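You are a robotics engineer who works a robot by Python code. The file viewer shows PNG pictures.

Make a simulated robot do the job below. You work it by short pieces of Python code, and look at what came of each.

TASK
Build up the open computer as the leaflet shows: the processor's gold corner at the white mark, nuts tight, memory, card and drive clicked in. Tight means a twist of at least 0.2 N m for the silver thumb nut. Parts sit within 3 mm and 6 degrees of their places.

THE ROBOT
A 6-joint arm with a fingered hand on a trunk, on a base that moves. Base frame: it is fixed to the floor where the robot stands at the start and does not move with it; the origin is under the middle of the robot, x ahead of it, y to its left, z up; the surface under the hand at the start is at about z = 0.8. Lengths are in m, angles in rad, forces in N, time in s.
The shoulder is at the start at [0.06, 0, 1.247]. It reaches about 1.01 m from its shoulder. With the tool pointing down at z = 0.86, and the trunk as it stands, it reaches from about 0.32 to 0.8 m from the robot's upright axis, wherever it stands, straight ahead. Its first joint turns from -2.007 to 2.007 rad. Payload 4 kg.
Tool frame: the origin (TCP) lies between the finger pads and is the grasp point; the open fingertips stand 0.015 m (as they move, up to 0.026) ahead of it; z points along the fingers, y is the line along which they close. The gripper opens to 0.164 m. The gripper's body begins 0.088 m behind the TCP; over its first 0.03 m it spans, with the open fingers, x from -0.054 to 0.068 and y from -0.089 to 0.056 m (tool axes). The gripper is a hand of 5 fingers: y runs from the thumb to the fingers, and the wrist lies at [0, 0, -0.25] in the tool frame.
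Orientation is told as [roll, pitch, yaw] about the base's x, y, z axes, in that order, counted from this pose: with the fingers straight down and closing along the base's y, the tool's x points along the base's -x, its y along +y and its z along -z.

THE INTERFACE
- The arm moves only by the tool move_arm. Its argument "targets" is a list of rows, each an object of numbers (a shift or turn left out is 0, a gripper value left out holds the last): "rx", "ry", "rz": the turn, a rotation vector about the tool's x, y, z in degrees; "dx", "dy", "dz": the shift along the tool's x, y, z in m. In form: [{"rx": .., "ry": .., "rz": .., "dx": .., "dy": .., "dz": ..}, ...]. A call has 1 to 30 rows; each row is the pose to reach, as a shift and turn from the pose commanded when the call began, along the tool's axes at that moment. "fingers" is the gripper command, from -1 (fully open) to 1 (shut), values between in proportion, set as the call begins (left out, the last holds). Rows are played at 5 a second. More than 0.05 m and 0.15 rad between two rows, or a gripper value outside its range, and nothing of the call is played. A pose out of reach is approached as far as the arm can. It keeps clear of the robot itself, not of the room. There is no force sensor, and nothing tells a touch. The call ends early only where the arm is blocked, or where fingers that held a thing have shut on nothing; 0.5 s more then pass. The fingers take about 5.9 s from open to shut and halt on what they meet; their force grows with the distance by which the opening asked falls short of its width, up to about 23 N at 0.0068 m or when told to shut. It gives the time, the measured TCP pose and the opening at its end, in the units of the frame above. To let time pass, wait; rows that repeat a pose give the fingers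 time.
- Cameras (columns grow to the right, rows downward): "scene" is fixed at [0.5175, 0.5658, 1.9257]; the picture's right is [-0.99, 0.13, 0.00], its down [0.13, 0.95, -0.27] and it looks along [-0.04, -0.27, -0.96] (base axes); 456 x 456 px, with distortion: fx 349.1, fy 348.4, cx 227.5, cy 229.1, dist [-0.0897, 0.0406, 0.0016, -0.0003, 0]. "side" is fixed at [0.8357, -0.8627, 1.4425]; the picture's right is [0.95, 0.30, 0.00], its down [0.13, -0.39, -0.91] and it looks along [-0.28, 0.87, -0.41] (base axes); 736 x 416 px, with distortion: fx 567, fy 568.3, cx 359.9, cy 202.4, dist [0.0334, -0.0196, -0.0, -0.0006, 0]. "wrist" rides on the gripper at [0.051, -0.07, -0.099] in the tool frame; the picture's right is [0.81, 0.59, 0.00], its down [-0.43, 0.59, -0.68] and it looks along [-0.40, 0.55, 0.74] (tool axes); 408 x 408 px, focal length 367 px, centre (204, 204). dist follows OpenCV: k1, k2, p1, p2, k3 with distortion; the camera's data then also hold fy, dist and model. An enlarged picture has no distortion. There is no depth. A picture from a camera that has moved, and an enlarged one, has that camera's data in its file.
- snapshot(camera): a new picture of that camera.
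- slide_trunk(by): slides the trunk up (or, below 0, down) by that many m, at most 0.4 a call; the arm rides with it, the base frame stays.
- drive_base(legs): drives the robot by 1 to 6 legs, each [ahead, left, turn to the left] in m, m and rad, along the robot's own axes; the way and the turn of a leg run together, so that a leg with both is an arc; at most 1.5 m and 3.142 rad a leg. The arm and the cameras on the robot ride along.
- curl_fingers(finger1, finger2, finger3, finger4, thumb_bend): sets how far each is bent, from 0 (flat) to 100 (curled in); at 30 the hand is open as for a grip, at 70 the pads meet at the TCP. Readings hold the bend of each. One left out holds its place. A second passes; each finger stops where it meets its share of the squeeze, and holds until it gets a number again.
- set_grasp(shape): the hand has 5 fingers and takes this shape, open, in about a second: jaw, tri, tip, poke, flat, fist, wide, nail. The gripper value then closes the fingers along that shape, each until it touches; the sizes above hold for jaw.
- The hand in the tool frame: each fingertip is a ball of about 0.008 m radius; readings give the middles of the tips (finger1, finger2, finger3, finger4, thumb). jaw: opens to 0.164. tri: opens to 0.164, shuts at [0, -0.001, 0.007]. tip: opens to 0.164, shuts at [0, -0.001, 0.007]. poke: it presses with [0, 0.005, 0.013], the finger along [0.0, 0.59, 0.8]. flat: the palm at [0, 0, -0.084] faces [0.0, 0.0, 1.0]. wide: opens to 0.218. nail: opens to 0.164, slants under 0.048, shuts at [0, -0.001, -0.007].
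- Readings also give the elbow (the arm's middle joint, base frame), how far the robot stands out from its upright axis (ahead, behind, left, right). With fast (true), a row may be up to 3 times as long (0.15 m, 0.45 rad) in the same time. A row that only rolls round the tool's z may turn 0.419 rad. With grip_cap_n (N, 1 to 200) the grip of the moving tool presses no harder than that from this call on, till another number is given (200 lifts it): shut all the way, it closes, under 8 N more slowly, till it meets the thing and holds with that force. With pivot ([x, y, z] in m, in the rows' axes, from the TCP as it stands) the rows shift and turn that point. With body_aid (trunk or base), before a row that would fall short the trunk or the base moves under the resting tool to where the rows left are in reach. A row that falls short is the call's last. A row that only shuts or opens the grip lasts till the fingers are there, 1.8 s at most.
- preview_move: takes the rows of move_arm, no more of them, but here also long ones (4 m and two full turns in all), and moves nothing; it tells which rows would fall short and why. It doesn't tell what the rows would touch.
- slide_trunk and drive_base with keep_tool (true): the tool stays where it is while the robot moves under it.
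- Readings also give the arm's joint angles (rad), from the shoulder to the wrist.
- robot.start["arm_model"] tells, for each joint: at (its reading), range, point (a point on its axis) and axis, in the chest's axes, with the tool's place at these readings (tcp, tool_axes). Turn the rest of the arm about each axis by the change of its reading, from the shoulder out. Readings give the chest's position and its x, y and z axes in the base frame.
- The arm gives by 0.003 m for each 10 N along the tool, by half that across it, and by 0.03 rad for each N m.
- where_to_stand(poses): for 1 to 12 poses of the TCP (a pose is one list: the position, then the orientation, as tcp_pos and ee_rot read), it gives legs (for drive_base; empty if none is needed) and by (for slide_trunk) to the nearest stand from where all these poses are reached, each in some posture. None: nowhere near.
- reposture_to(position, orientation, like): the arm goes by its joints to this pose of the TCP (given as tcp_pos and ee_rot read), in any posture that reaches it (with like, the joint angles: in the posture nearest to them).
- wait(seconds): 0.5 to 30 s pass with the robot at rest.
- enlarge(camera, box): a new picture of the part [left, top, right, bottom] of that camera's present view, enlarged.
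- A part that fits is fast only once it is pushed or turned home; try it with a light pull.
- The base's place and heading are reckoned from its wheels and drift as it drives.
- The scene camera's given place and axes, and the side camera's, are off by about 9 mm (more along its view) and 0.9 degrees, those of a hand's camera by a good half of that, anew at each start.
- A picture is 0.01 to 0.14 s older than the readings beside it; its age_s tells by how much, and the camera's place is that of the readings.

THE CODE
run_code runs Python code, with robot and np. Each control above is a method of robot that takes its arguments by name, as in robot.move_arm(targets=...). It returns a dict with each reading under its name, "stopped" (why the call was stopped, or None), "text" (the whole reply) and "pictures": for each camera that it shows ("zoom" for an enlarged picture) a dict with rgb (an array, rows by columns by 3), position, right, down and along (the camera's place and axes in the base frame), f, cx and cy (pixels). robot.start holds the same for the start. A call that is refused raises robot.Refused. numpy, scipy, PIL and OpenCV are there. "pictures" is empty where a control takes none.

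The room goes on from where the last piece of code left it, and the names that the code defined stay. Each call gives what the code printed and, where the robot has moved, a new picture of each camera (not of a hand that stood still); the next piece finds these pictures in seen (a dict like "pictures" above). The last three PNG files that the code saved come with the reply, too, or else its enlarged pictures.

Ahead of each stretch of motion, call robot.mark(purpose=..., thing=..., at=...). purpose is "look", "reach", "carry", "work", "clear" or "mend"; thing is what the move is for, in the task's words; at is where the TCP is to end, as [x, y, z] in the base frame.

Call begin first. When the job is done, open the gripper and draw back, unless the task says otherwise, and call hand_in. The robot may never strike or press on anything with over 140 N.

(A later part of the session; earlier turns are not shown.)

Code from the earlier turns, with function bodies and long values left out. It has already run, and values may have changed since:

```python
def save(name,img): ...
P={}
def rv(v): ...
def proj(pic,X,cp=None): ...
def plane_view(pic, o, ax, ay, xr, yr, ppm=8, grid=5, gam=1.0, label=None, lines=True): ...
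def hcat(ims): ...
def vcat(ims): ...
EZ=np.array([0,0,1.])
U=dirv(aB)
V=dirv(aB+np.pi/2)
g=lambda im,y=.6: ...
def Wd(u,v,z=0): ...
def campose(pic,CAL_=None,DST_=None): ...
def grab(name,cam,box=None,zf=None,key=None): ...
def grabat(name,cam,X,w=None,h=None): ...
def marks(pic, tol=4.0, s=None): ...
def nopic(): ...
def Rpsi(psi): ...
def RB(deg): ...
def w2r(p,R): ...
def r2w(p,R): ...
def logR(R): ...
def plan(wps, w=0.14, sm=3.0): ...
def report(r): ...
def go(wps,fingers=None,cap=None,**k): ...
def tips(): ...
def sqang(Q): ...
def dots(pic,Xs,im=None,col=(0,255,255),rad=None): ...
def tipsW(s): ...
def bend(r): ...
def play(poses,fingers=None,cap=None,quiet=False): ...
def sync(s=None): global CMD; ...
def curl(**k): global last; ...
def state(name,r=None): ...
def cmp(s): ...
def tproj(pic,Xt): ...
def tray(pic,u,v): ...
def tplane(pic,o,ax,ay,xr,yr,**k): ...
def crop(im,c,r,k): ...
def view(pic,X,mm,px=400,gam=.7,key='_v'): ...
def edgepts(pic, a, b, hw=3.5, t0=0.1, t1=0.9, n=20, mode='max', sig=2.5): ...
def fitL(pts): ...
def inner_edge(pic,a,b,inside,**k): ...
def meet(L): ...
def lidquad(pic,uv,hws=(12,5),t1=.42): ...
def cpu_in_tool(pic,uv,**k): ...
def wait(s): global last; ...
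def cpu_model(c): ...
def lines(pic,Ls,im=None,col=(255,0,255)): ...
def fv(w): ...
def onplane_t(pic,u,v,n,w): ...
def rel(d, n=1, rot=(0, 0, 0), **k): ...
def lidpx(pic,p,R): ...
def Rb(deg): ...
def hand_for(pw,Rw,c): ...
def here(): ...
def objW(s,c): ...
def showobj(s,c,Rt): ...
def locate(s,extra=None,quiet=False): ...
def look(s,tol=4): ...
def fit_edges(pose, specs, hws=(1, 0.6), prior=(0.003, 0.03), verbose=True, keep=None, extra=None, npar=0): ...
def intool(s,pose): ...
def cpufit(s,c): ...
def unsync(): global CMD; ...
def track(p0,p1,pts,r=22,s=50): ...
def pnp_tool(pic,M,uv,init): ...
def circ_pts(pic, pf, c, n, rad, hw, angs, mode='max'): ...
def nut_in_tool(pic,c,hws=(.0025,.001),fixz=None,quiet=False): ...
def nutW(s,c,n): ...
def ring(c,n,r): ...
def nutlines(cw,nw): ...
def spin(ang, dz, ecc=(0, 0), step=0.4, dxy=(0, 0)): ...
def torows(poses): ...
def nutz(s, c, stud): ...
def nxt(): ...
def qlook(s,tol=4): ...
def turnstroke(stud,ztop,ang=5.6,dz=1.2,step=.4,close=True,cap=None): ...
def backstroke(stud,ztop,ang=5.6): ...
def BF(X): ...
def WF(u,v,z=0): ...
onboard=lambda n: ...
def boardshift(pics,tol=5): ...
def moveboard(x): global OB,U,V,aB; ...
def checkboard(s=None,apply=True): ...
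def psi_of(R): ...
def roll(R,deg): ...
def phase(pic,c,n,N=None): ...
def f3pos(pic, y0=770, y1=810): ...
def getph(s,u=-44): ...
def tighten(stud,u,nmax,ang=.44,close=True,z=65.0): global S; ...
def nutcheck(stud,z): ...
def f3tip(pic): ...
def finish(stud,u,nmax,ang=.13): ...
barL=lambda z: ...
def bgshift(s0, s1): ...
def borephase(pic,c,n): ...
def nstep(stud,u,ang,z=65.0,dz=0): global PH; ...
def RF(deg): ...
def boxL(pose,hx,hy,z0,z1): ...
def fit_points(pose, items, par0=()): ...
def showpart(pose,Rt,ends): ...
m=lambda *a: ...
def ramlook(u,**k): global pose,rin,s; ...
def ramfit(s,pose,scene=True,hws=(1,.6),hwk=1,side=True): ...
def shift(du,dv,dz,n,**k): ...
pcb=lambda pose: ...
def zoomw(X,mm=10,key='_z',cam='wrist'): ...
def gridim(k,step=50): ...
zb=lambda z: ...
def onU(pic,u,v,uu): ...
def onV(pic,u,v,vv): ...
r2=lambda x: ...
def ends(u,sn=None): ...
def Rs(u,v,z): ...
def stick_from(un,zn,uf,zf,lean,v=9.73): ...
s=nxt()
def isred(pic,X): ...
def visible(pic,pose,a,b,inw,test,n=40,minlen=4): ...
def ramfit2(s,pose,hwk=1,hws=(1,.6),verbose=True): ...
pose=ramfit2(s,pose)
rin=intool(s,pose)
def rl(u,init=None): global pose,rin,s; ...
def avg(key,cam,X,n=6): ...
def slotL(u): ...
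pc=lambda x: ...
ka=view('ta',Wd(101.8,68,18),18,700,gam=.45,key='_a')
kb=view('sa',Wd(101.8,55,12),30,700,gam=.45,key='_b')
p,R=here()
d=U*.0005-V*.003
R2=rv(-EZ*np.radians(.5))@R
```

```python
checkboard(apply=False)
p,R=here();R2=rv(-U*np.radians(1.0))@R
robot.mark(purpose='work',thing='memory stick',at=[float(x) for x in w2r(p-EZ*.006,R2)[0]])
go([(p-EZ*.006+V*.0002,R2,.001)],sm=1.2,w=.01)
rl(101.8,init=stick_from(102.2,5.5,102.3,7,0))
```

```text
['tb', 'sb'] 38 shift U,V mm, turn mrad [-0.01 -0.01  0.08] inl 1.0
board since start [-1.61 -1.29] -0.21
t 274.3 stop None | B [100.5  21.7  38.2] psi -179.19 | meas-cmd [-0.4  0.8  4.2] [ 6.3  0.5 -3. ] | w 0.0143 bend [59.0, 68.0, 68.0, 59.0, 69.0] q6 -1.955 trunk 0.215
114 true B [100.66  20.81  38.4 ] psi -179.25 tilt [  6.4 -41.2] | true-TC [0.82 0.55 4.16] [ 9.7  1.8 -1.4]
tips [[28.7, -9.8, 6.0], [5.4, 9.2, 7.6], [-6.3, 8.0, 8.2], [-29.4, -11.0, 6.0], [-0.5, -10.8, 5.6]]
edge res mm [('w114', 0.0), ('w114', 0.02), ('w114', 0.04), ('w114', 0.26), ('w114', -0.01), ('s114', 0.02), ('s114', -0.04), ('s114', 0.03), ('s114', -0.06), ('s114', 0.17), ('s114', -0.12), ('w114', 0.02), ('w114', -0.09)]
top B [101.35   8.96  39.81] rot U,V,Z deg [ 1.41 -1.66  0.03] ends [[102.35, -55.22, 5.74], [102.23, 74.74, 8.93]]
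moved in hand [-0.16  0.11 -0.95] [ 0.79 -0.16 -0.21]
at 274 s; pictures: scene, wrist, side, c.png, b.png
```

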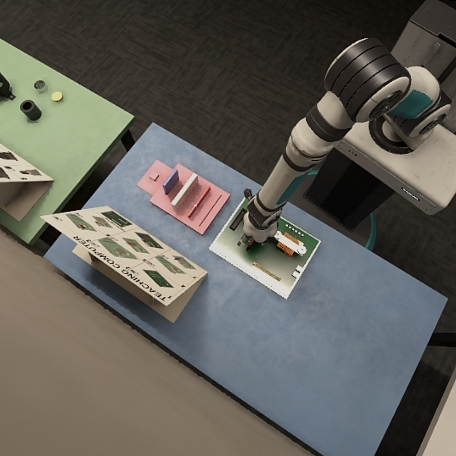

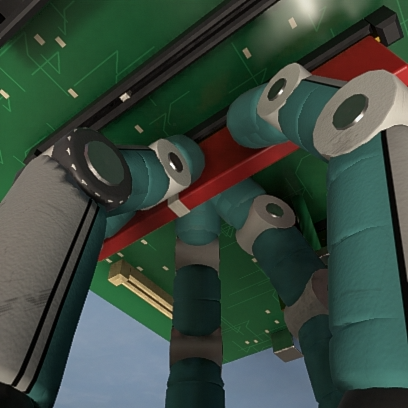

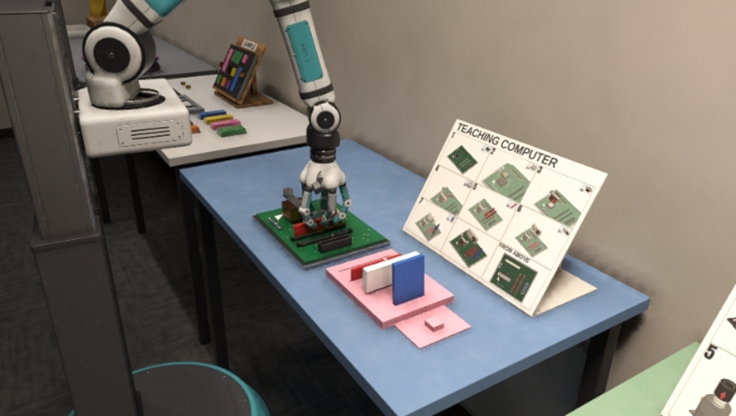

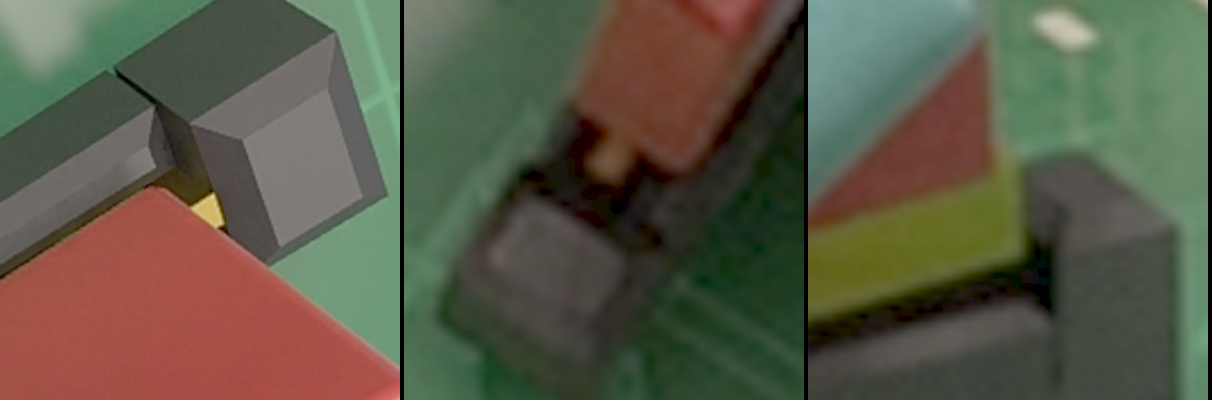

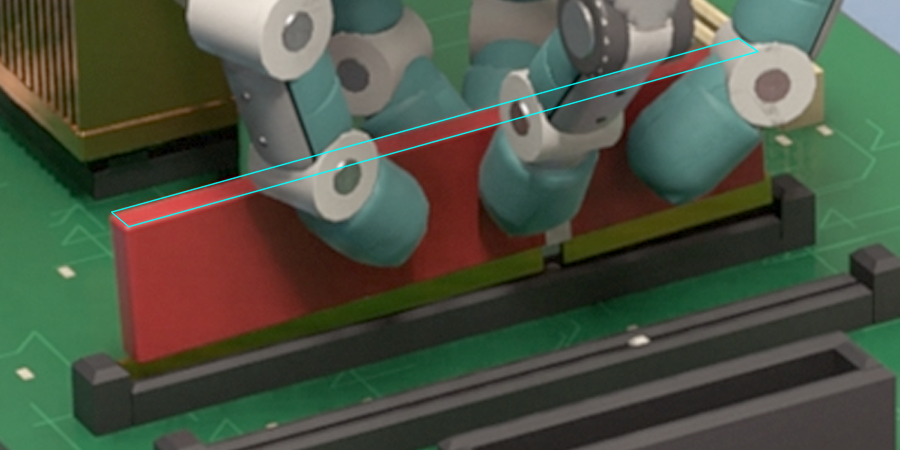

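```python
avg('sa','side',Wd(101.8,10,25),8)
ims=[]
for k in ('s100','s105','s113','sa'):
    ims.append(plane_view(k,Wd(102.9,0,0),V,EZ,(22,38),(3,19),ppm=22,grid=2,gam=.5))
k2=[plane_view(k,Wd(134.8,0,7.5),V,-U,(24,36),(-6,6),ppm=30,grid=1,gam=.6) for k in ('w108','w114','w99')]
k3=plane_view('s105',Wd(101.8,0,7.5),V,-U,(24,36),(-6,6),ppm=30,grid=1,gam=.5)
save('a.png',vcat([hcat(ims),hcat(k2+[k3])]))
print([k for k in P if k[0] in 'st' and not k[1:].isdigit()])
```

```text
['s24b', 't24b', 'tb', 'sb', 's104x', 't_m', 'ta', 's_m', 'sa']
at 274 s; pictures: a.png
```

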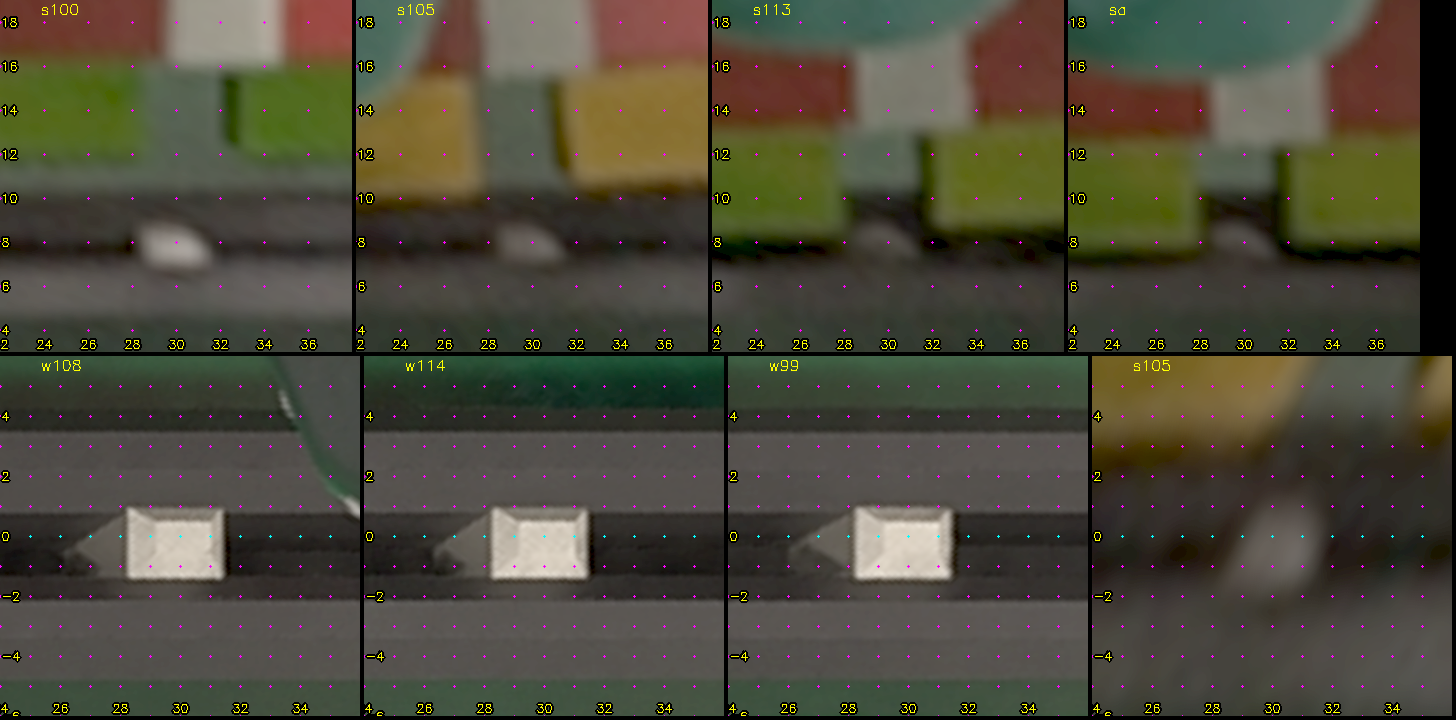

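```python
p,R=here();d=V*.0058+U*.0006+EZ*.0022
robot.mark(purpose='mend',thing='memory stick',at=[float(x) for x in w2r(p+d,R)[0]])
go([(p+EZ*.0035+V*.0025+U*.0006,R,.0015),(p+d,R,.0007)],sm=1.2,w=.01)
rl(101.8,init=stick_from(102.2,5.5,102.3,7,0))
```

```text
t 276.1 stop None | B [101.2  22.7  38.9] psi -179.48 | meas-cmd [-0.1 -3.9 -1.7] [-9.7  0.6 -3.9] | w 0.0149 bend [59.0, 68.0, 68.0, 60.0, 69.0] q6 -1.948 trunk 0.215
115 true B [100.62  22.4   38.16] psi -179.41 tilt [  3.7 -49.5] | true-TC [ 0.24 -3.69  1.78] [ 1.4  4.3 -4.2]
tips [[29.9, -9.5, 5.6], [7.2, 9.1, 8.0], [-5.0, 8.3, 8.1], [-27.5, -10.2, 5.5], [-0.5, -10.8, 5.6]]
edge res mm [('w115', -0.01), ('w115', 0.01), ('w115', 0.03), ('w115', -0.18), ('w115', 0.02), ('s115', -0.05), ('s115', 0.09), ('s115', 0.05), ('s115', 0.14), ('s115', 0.09), ('s115', 0.08), ('w115', 0.05), ('w115', -0.09)]
top B [101.32   9.    39.78] rot U,V,Z deg [ 1.6  -2.08 -0.2 ] ends [[102.31, -55.07, 5.5], [102.7, 74.88, 9.13]]
moved in hand [ 1.57 -0.03 -0.02] [ 0.57 -0.66  0.11]
at 276 s; pictures: scene, wrist, side, c.png, b.png
```

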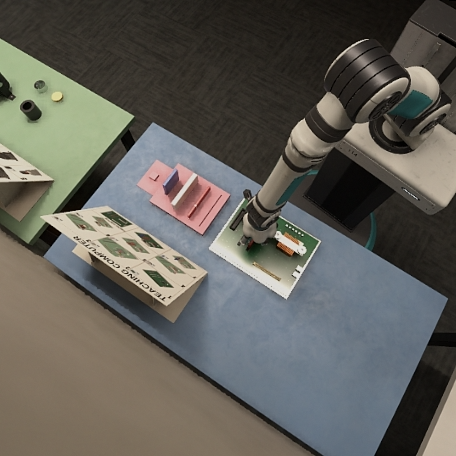

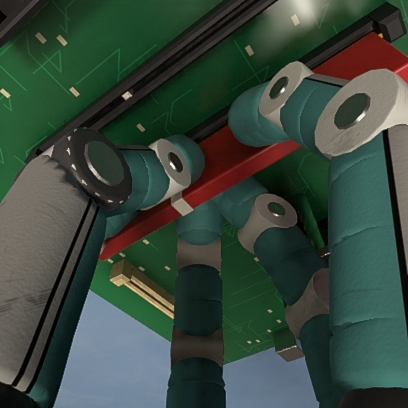

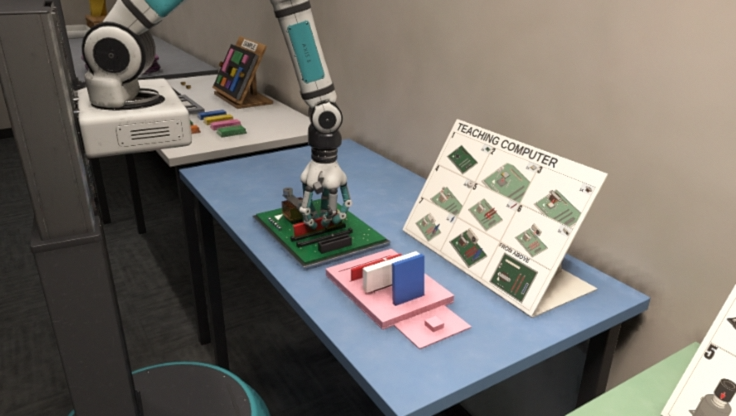

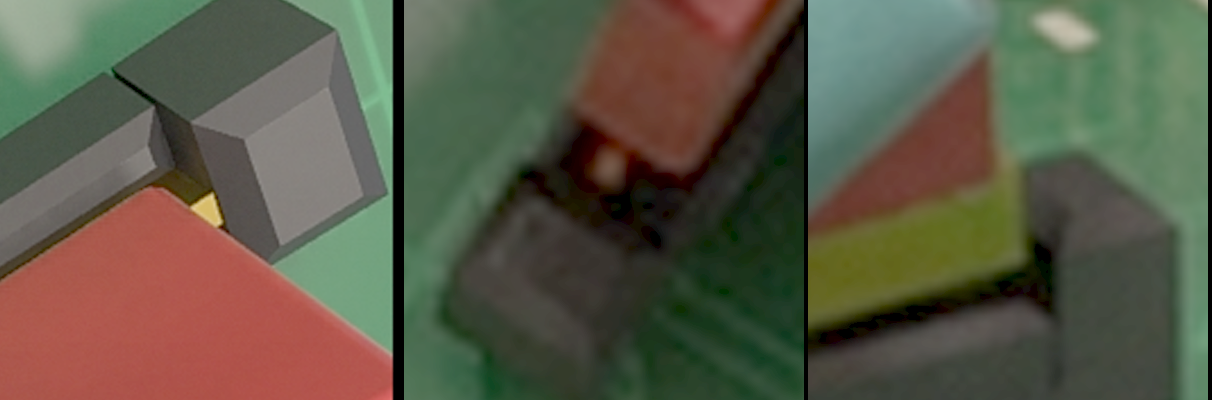

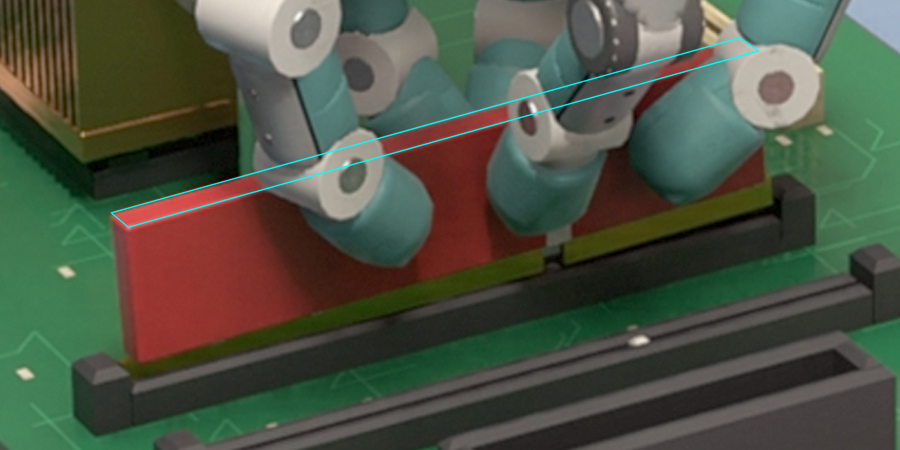

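```python
c=proj('w'+s,Wd(101.8,-55,9))/3;acc=[]
for i in range(4):
    grab(s,'wrist',[min(c[0]-34,340),c[1]-34,min(c[0]-34,340)+68,c[1]+34],6,key='wz');acc.append(P['wz']['rgb'].astype(float))
P['wz']['rgb']=np.mean(acc,0).astype(np.uint8)
k=view('wz',Wd(101.8,-54,9),5,700,gam=.45,key='_c')
tab=boxL((pose[0],pose[1]),.8,65,-27,-33)
blk=boxL((Wd(101.75,-58.9,0),Rb(0)),4.5,3.5,10,11.5)
save('a.png',hcat([gridim(k),lines(k,tab,im=lines(k,blk),col=(0,255,255))]))
save('b.png',hcat([P[view(kk,objW(kk[1:],(m(1.7,1.5,-1),rin[1]))[0]+np.array(Wd(0,-64,-30)-Wd(0,0,0)),12,600,gam=.45,key='_a')]['rgb'] for kk in ('w99','w100')]))
```

```text
at 276 s; pictures: a.png, b.png
```

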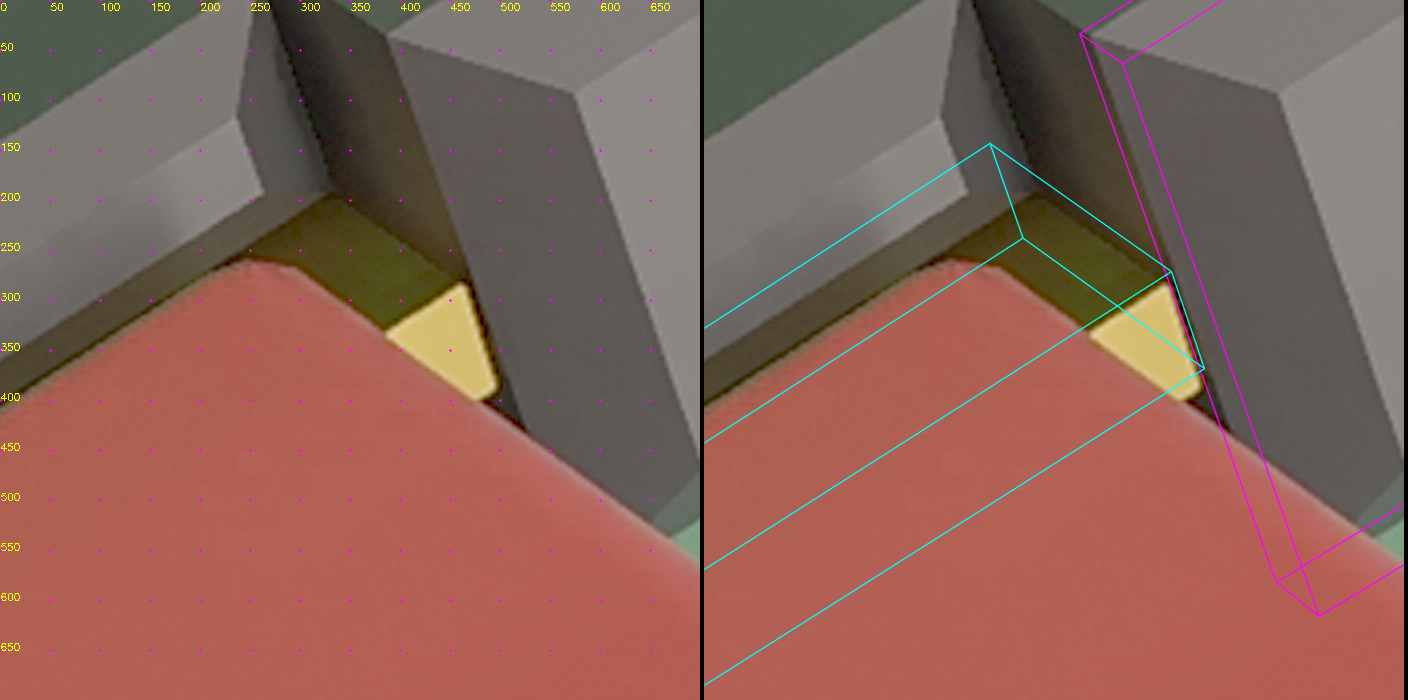

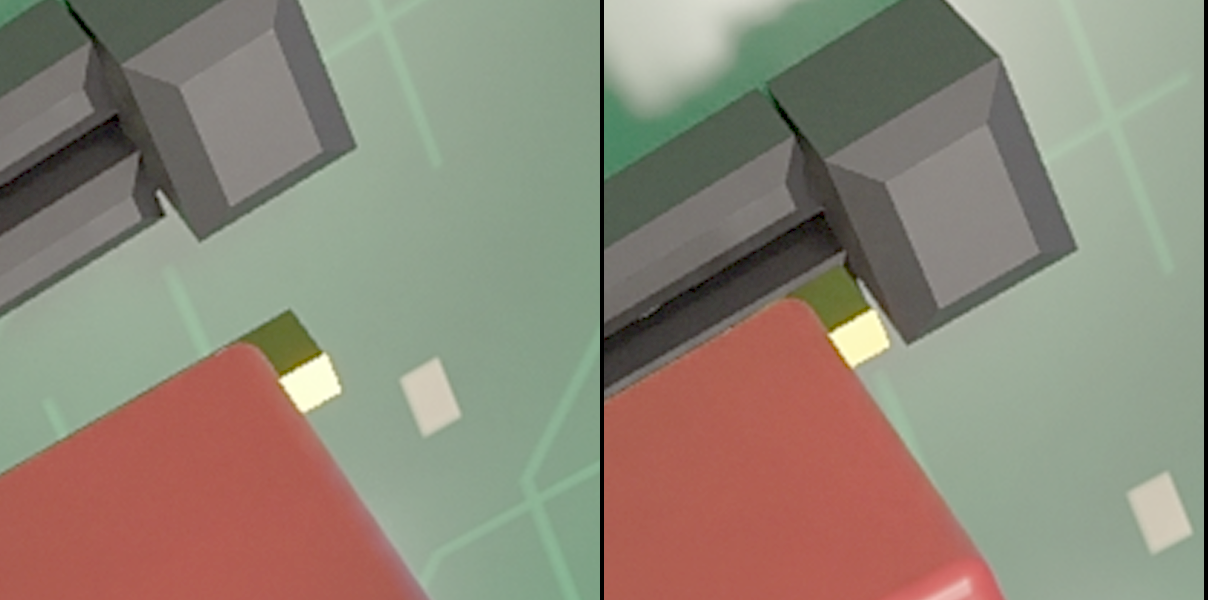

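```python
p,R=here();d=-V*.0025+U*.0008-EZ*.007
robot.mark(purpose='work',thing='memory stick',at=[float(x) for x in w2r(p+d,R)[0]])
go([(p+d,R,.0012)],sm=1.2,w=.01)
rl(101.8,init=stick_from(102.2,5.,102.3,6,0))
```

```text
t 278.2 stop None | B [100.9  22.4  33.3] psi -179.36 | meas-cmd [-0.6  2.5  2.1] [ 1.6 -0.8  0.7] | w 0.0149 bend [59.0, 68.0, 68.0, 59.0, 69.0] q6 -1.953 trunk 0.215
116 true B [101.38  23.09  32.87] psi -179.28 tilt [  4.3 -47.2] | true-TC [ 0.13 -0.49  3.48] [ 3.6  3.8 -1.9]
tips [[30.7, -11.0, 6.7], [6.3, 8.7, 7.9], [-5.5, 9.1, 8.1], [-29.0, -10.8, 6.3], [0.1, -11.0, 7.6]]
edge res mm [('w116', -0.04), ('w116', 0.03), ('w116', -0.01), ('w116', 0.03), ('w116', 0.05), ('s116', -0.0), ('s116', 0.07), ('s116', 0.07), ('s116', 0.04), ('s116', 0.08), ('s116', 0.1), ('s116', -0.11), ('w116', 0.02), ('w116', -0.1)]
top B [102.37  10.52  36.49] rot U,V,Z deg [-1.3  -0.28 -0.12] ends [[102.38, -55.2, 5.48], [102.67, 74.76, 2.52]]
moved in hand [-0.73 -0.27 -2.07] [-1.87  3.01 -0.02]
at 278 s; pictures: scene, wrist, side, c.png, b.png
```

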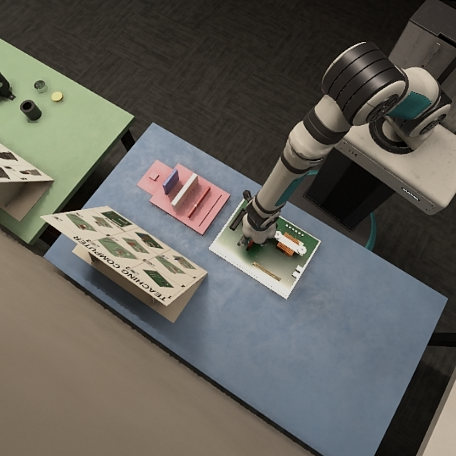

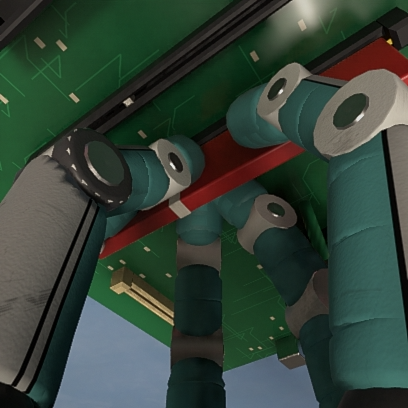

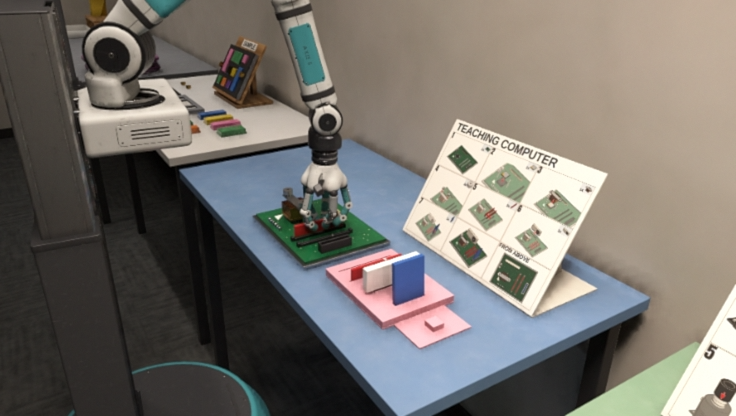

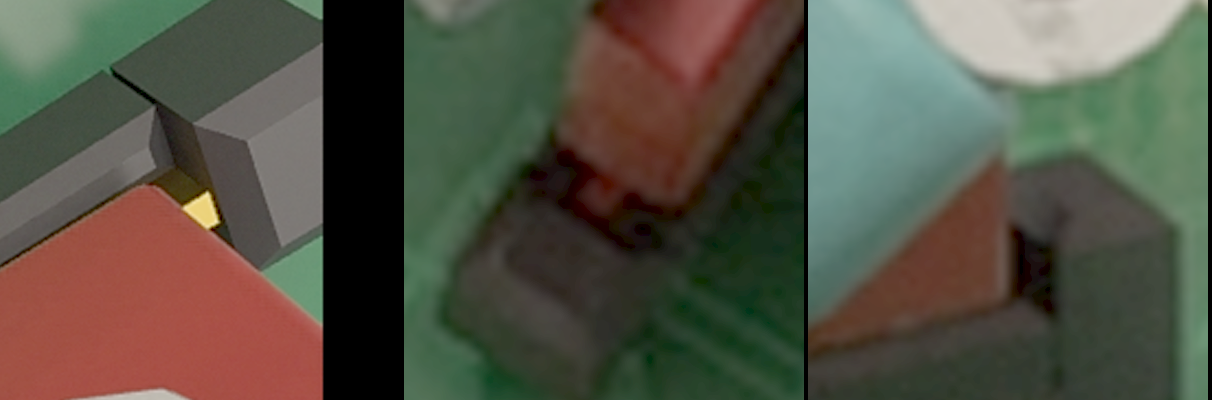

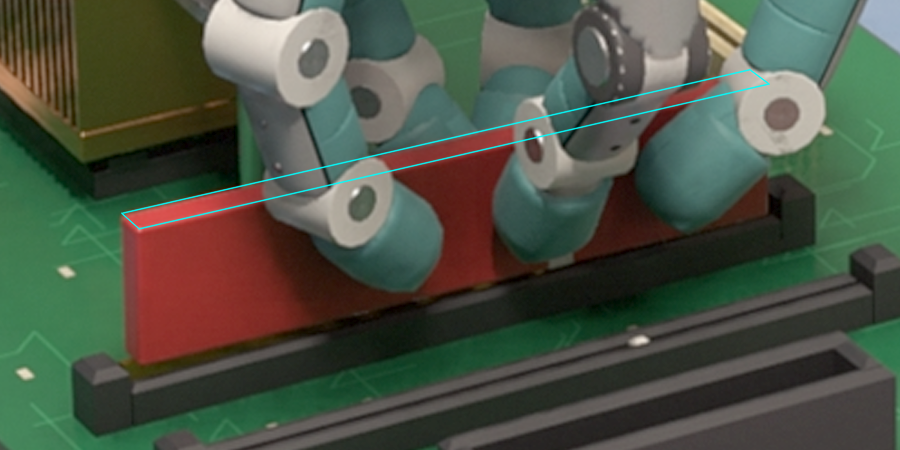

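```python
p,R=here();d=-V*.003+U*.0003-EZ*.005;R2=rv(U*np.radians(4.5))@R
robot.mark(purpose='work',thing='memory stick',at=[float(x) for x in w2r(p+d,R)[0]])
go([(p+d,R2,.0012)],sm=1.2,w=.015)
rl(101.8,init=stick_from(102.3,4.,102.5,2.5,0))
```

```text
t 280.1 stop None | B [101.7  19.3  26.4] psi -179.22 | meas-cmd [-0.  -0.8 -1.5] [-7.  -6.5  1.3] | w 0.0209 bend [55.0, 69.0, 68.0, 55.0, 68.0] q6 -2.075 trunk 0.215
117 true B [102.23  19.72  26.26] psi -179.12 tilt [ 8.8 24.7] | true-TC [ 0.65 -0.84  1.85] [-2.9 -0.9  1.2]
tips [[35.7, -11.6, 7.7], [5.0, 8.8, 6.7], [-7.3, 8.2, 7.7], [-35.7, -10.4, 7.8], [0.1, -11.0, 7.6]]
edge res mm [('w117', -0.03), ('w117', -0.01), ('w117', -0.04), ('w117', 0.04), ('s117', -0.03), ('s117', 0.12), ('s117', 0.1), ('s117', 0.1), ('s117', 0.06), ('w117', 0.02), ('w117', -0.09)]
top B [104.6   10.43  36.48] rot U,V,Z deg [-1.18  4.1   0.03] ends [[102.35, -55.23, 5.41], [102.19, 74.74, 2.73]]
moved in hand [-3.67 -1.48 -7.41] [-4.69  3.93  0.01]
at 280 s; pictures: scene, wrist, side, c.png, b.png
```

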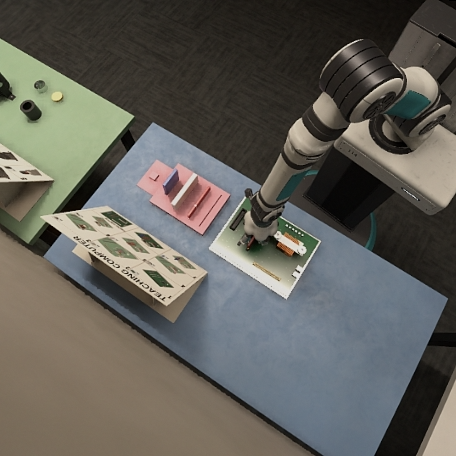

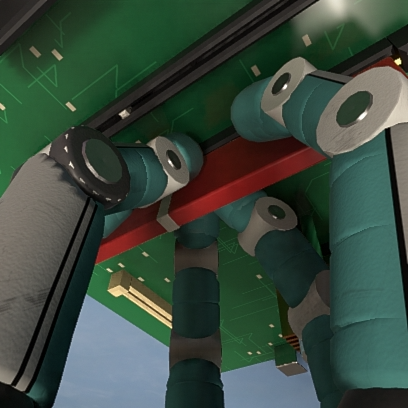

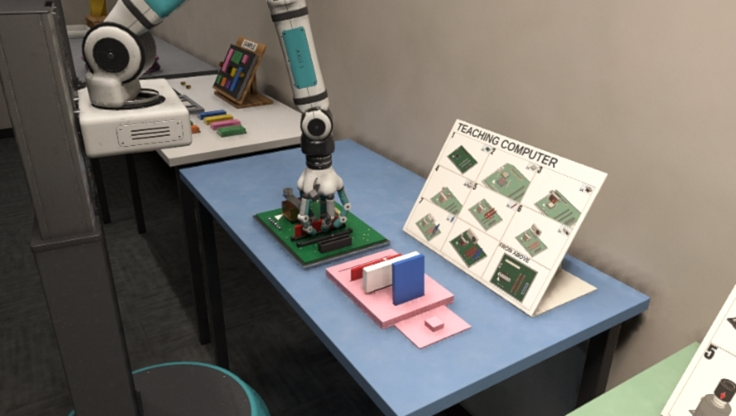

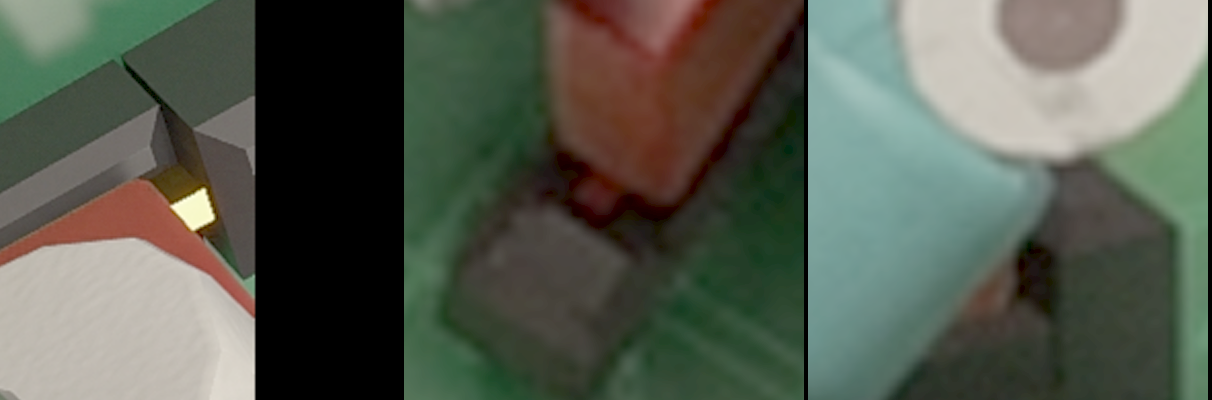

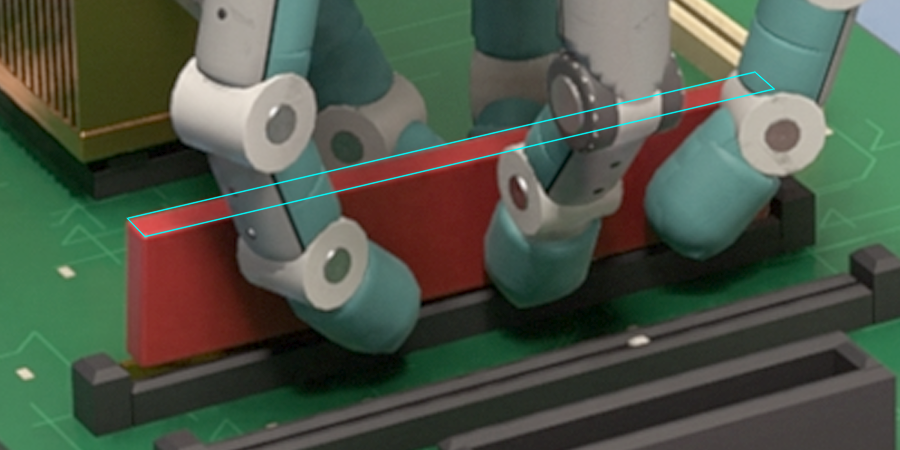

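```python
OFF=[0.7,-2.4,0.0];unsync()
p,R=here();pt=Wd(102.8,-32,58)
robot.mark(purpose='reach',thing='memory stick',at=[float(x) for x in w2r(pt,RB(180))[0]])
curl(finger1=48,finger4=48,finger2=65,finger3=65,thumb_bend=66)
go([(Wd(102.5,17,44),RB(180),.007),(Wd(102.6,8,58),RB(180),.008),(pt,RB(180),.012)],sm=2)
curl(finger1=70,finger4=70,finger2=70,finger3=70,thumb_bend=70)
s=nxt();qlook(s);grabat(s,'side',Wd(101.8,10,25));tips()
pose=ramfit2(s,pose,hwk=2,hws=(1,.6,.4))
save('b.png',lines(view('s'+s,Wd(101.8,10,22),80,900),boxL(pose,3.5,62.5,0,-26)[:1],col=(0,255,255))[130:680])
```

```text
t 281.1 stop None | B [103.   19.7  23.6] psi -179.27 | meas-cmd [ 0.7  1.6 -0.8] [ 2.5  3.5 -1.4] | w 0.0352 bend [48.0, 65.0, 65.0, 48.0, 66.0] q6 -2.119 trunk 0.215
tips [[50.1, -16.1, 7.6], [10.4, 14.0, 5.1], [-10.9, 13.9, 7.2], [-50.3, -16.8, 6.7], [-0.1, -16.1, 7.1]]
t 283.5 stop None | B [103.8 -30.8  58.8] psi -179.83 | meas-cmd [1.  1.2 0.8] [ 2.1 -5.   2.9] | w 0.0353 bend [48.0, 65.0, 65.0, 48.0, 66.0] q6 -2.105 trunk 0.215
t 284.8 stop None | B [103.8 -30.9  58.8] psi -179.83 | meas-cmd [1.  1.1 0.8] [ 2.1 -5.   2.9] | w 0.0194 bend [55.0, 69.0, 69.0, 55.0, 70.0] q6 -2.105 trunk 0.215
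tips [[33.4, -11.3, 13.2], [5.8, 7.1, 7.1], [-7.5, 7.7, 6.1], [-33.9, -11.2, 13.9], [0.7, -8.4, 7.1]]
118 true B [104.1  -31.19  58.1 ] psi -179.73 tilt [1.9 1.5] | true-TC [ 1.99 -1.58  0.1 ] [ 1.5 -1.9  4.7]
tips [[33.4, -11.3, 13.2], [5.8, 7.1, 7.1], [-7.5, 7.7, 6.1], [-33.9, -11.2, 13.9], [0.7, -8.4, 7.1]]
edge res mm [('w118', -0.02), ('w118', 0.06), ('w118', -0.02), ('w118', 0.3), ('s118', -0.05), ('s118', -0.14), ('s118', -0.27), ('s118', 0.05), ('s118', 0.32), ('s118', -0.23), ('s118', 0.04)]
top B [106.05  10.09  36.4 ] rot U,V,Z deg [-1.04  6.32 -0.34] ends [[102.14, -55.48, 5.3], [102.79, 74.5, 2.9]]
at 285 s; pictures: scene, wrist, side, b.png
```

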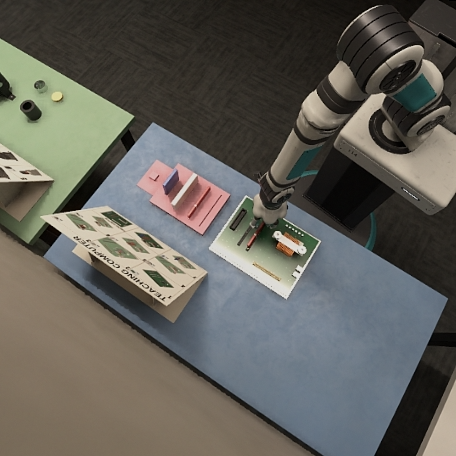

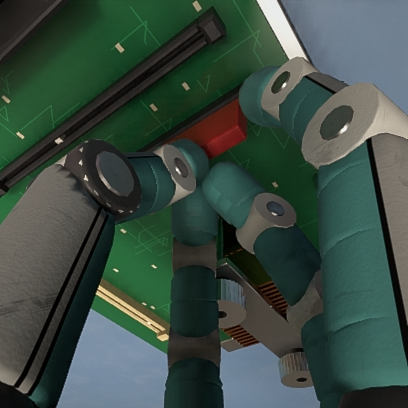

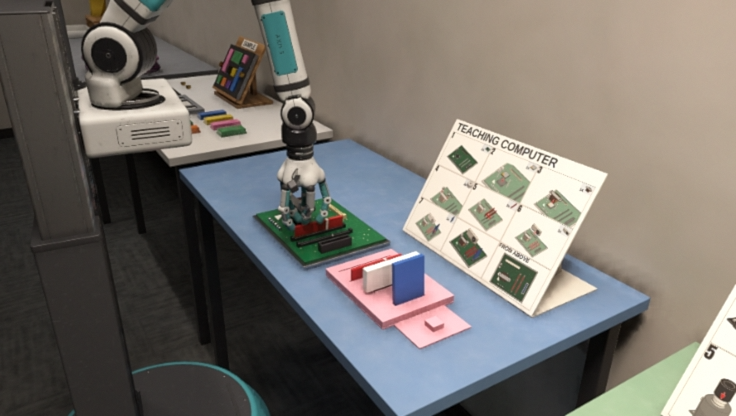

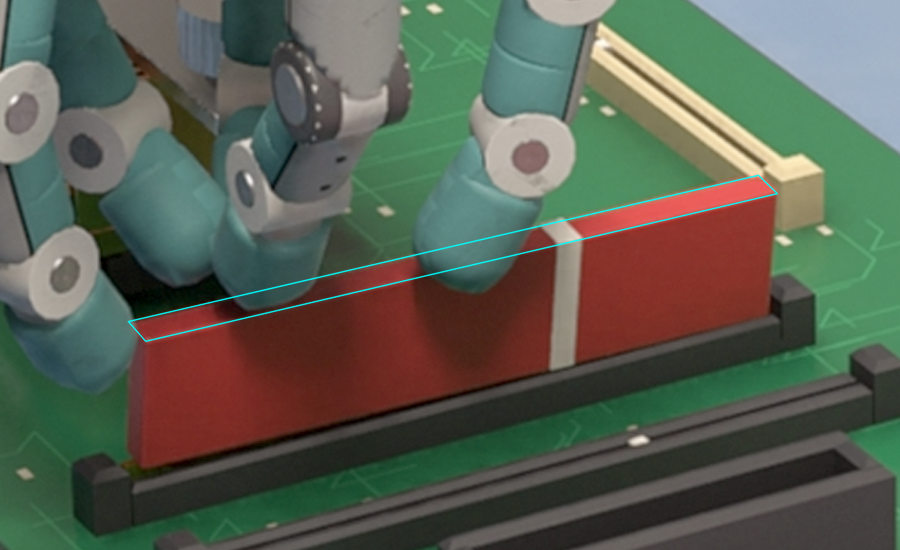

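```python
robot.mark(purpose='work',thing='memory stick',at=[float(x) for x in w2r(Wd(102.6,-33,45),RB(180))[0]])
curl(finger1=30,finger4=30)
go([(Wd(105,-31.2,51.5),RB(180),.003),(Wd(102.4,-31.5,49.5),RB(180),.0012),(Wd(102.4,-33,45),RB(180),.0012)],sm=1.5)
rl(101.8,init=stick_from(102.3,4.,102.5,2.5,0))
```

```text
t 286.1 stop None | B [103.8 -30.9  58.8] psi -179.83 | meas-cmd [-0.3  0.3  0.7] [ 0.6 -3.1 -1.8] | w 0.0609 bend [35.0, 69.0, 69.0, 35.0, 72.0] q6 -2.105 trunk 0.215
tips [[74.0, -24.4, 11.3], [5.8, 7.1, 7.1], [-7.5, 7.7, 6.1], [-74.5, -23.9, 11.3], [-0.2, -8.1, 5.5]]
t 288.8 stop None | B [102.5 -32.3  48.4] psi 179.71 | meas-cmd [0.1 0.7 3.4] [-2.  -0.  -5.1] | w 0.0724 bend [30.0, 69.0, 69.0, 30.0, 70.0] q6 -2.096 trunk 0.215
119 true B [102.6  -32.77  48.05] psi 179.82 tilt [2.7 1. ] | true-TC [ 2.22 -1.33  3.14] [ 2.6 -4.5  1.6]
tips [[85.3, -27.6, 5.8], [5.8, 7.1, 7.1], [-7.5, 7.7, 6.1], [-86.5, -28.2, 5.4], [0.3, -8.3, 7.0]]
edge res mm [('w119', 0.02), ('w119', 0.03), ('w119', -0.21), ('w119', 0.31), ('s119', 0.31), ('s119', -0.16), ('s119', -0.35), ('s119', -0.26), ('s119', 0.61), ('s119', -0.06), ('s119', -0.06)]
top B [105.55   9.05  35.44] rot U,V,Z deg [-0.48  2.14 -0.26] ends [[104.06, -56.21, 3.52], [104.62, 73.78, 2.42]]
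moved in hand [-50.89  -0.47  23.08] [ 2.33 -2.04 -0.8 ]
at 289 s; pictures: scene, wrist, side, c.png, b.png
```

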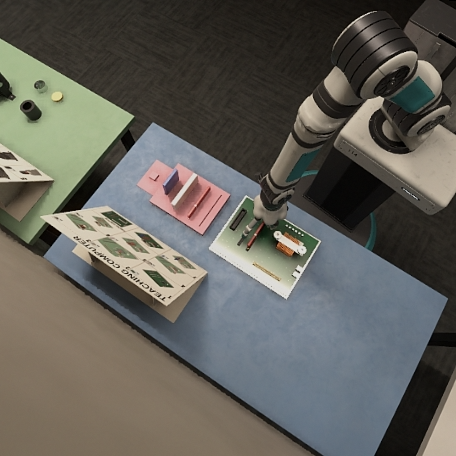

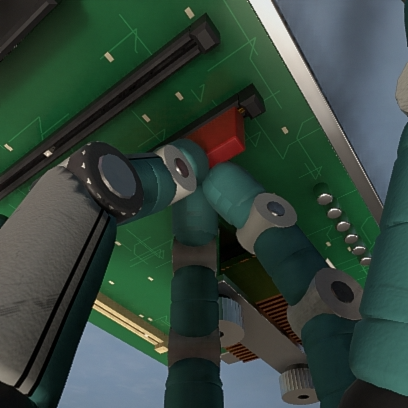

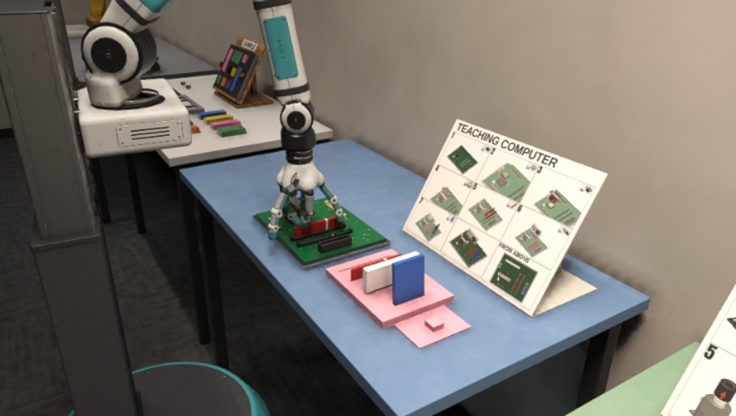

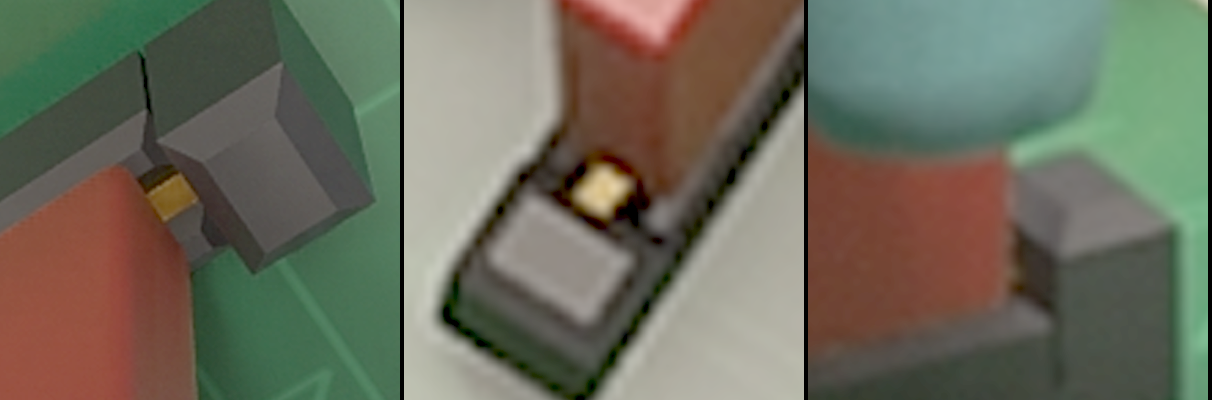

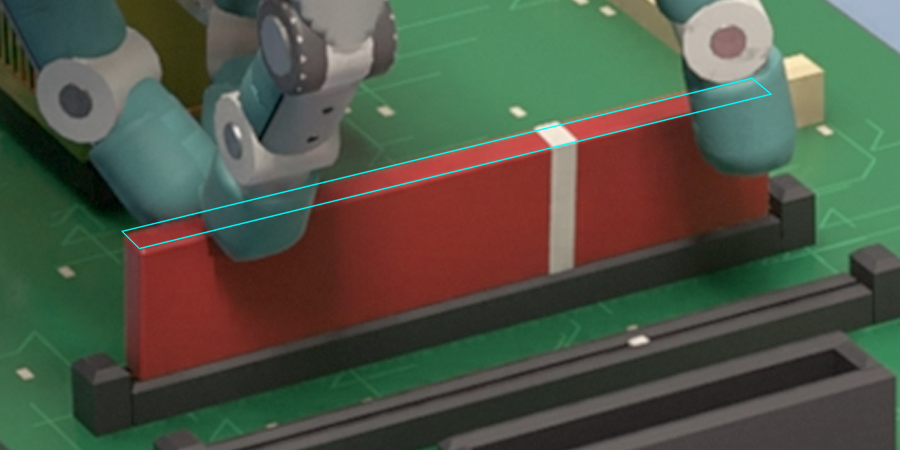

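```python
def silh(pic,pose,hx,hy,z0,z1,test,hw,rr=.15,inset=2.,minlen=4):
    # silhouette edges of a box, only where the colour test holds just inside
    o=pose[1].T@(campose(pic)[0]-pose[0])*1000;lo=np.array([-hx,-hy,z1]);hi=np.array([hx,hy,z0]);out=[]
    vis=lambda ax,sg:(o[ax]>hi[ax]) if sg>0 else (o[ax]<lo[ax])
    for ax in range(3):
        i,j=[k for k in range(3) if k!=ax]
        for si in(-1,1):
            for sj in(-1,1):
                if vis(i,si)==vis(j,sj): continue
                a=np.zeros(3);a[i]=(hi[i] if si>0 else lo[i])-si*rr;a[j]=(hi[j] if sj>0 else lo[j])-sj*rr;b=a.copy();a[ax]=lo[ax]+1;b[ax]=hi[ax]-1
                inw=np.zeros(3);inw[i]=-si*inset;inw[j]=-sj*inset
                if vis(i,si): inw[i]=0
                else: inw[j]=0
                out+=[(pic,a_,b_,hw,'max',0,1) for a_,b_ in visible(pic,pose,a*.001,b*.001,inw*.001,test,minlen=minlen)]
    return out
def redpic(pic):
    im=P[pic]['rgb'].astype(float);r=np.clip((im[...,0]-im[...,1])/(im.sum(2)+30)*500+60,0,255).astype(np.uint8)
    P['r'+pic]=dict(P[pic],rgb=np.dstack([r]*3));return 'r'+pic
def ramfit3(s,pose,hwk=1,hws=(1,.6),verbose=True,cams='wst'):
    sp=[]
    for c,hw in(('w',8),('s',3),('t',2.5)):
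        if c in cams and c+s in P: sp+=silh(c+s,pose,3.5,62.5,0,-26.45,isred,hw*hwk)
    w='w'+s
    if 'w' in cams: sp+=[(w,m(-3,v_,.15),m(3,v_,.15),7*hwk,'max',0,1) for v_,o in((22.5,25),(17.5,15)) if isred(w,pose[0]+pose[1]@m(0,o,0))]
    pose=fit_edges(pose,sp,hws=hws,verbose=verbose)
    if verbose: showpart(pose,Rb(0),[(0,-65,-32.5),(0,65,-32.5)])
    return pose
pose=ramfit3(s,stick_from(102.1,2.3,102.2,2.5,4),hwk=1.3);pose=ramfit3(s,pose)
save('a.png',hcat([lines(view(c+s,Wd(101.8,10,22),75,700,key='_a'),boxL(pose,3.5,62.5,0,-26.45),col=(0,255,255)) for c in 'st']))
save('b.png',lines('w'+s,boxL(pose,3.5,62.5,0,-26.45),im=g(P['w'+s]['rgb'],.6))[200:700,400:900])
```

```text
edge res mm [('w119', 0.05), ('w119', -0.04), ('w119', 0.49), ('w119', -0.18), ('s119', -0.22), ('s119', -0.26), ('s119', -0.09), ('s119', 0.03), ('s119', -0.29), ('s119', -0.06), ('s119', -0.32), ('s119', 0.54), ('t119', -0.83), ('t119', -0.69), ('t119', -0.84), ('t119', -0.05), ('t119', 0.11), ('t119', -0.48)]
top B [104.36   9.54  34.9 ] rot U,V,Z deg [0.01 2.87 0.42] ends [[103.2, -55.46, 2.42], [102.26, 74.54, 2.47]]
edge res mm [('w119', 0.15), ('w119', 0.03), ('w119', -0.01), ('s119', -0.2), ('s119', -0.28), ('s119', -0.21), ('s119', -0.13), ('s119', -0.04), ('s119', 0.08), ('s119', -0.22), ('s119', 0.53), ('t119', -0.72), ('t119', 0.12), ('t119', -0.35), ('t119', -0.11), ('t119', -0.1), ('t119', -0.56)]
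top B [104.45   9.67  34.7 ] rot U,V,Z deg [0.03 4.88 0.18] ends [[101.89, -55.32, 2.28], [101.49, 74.68, 2.37]]
at 289 s; pictures: a.png, b.png
```

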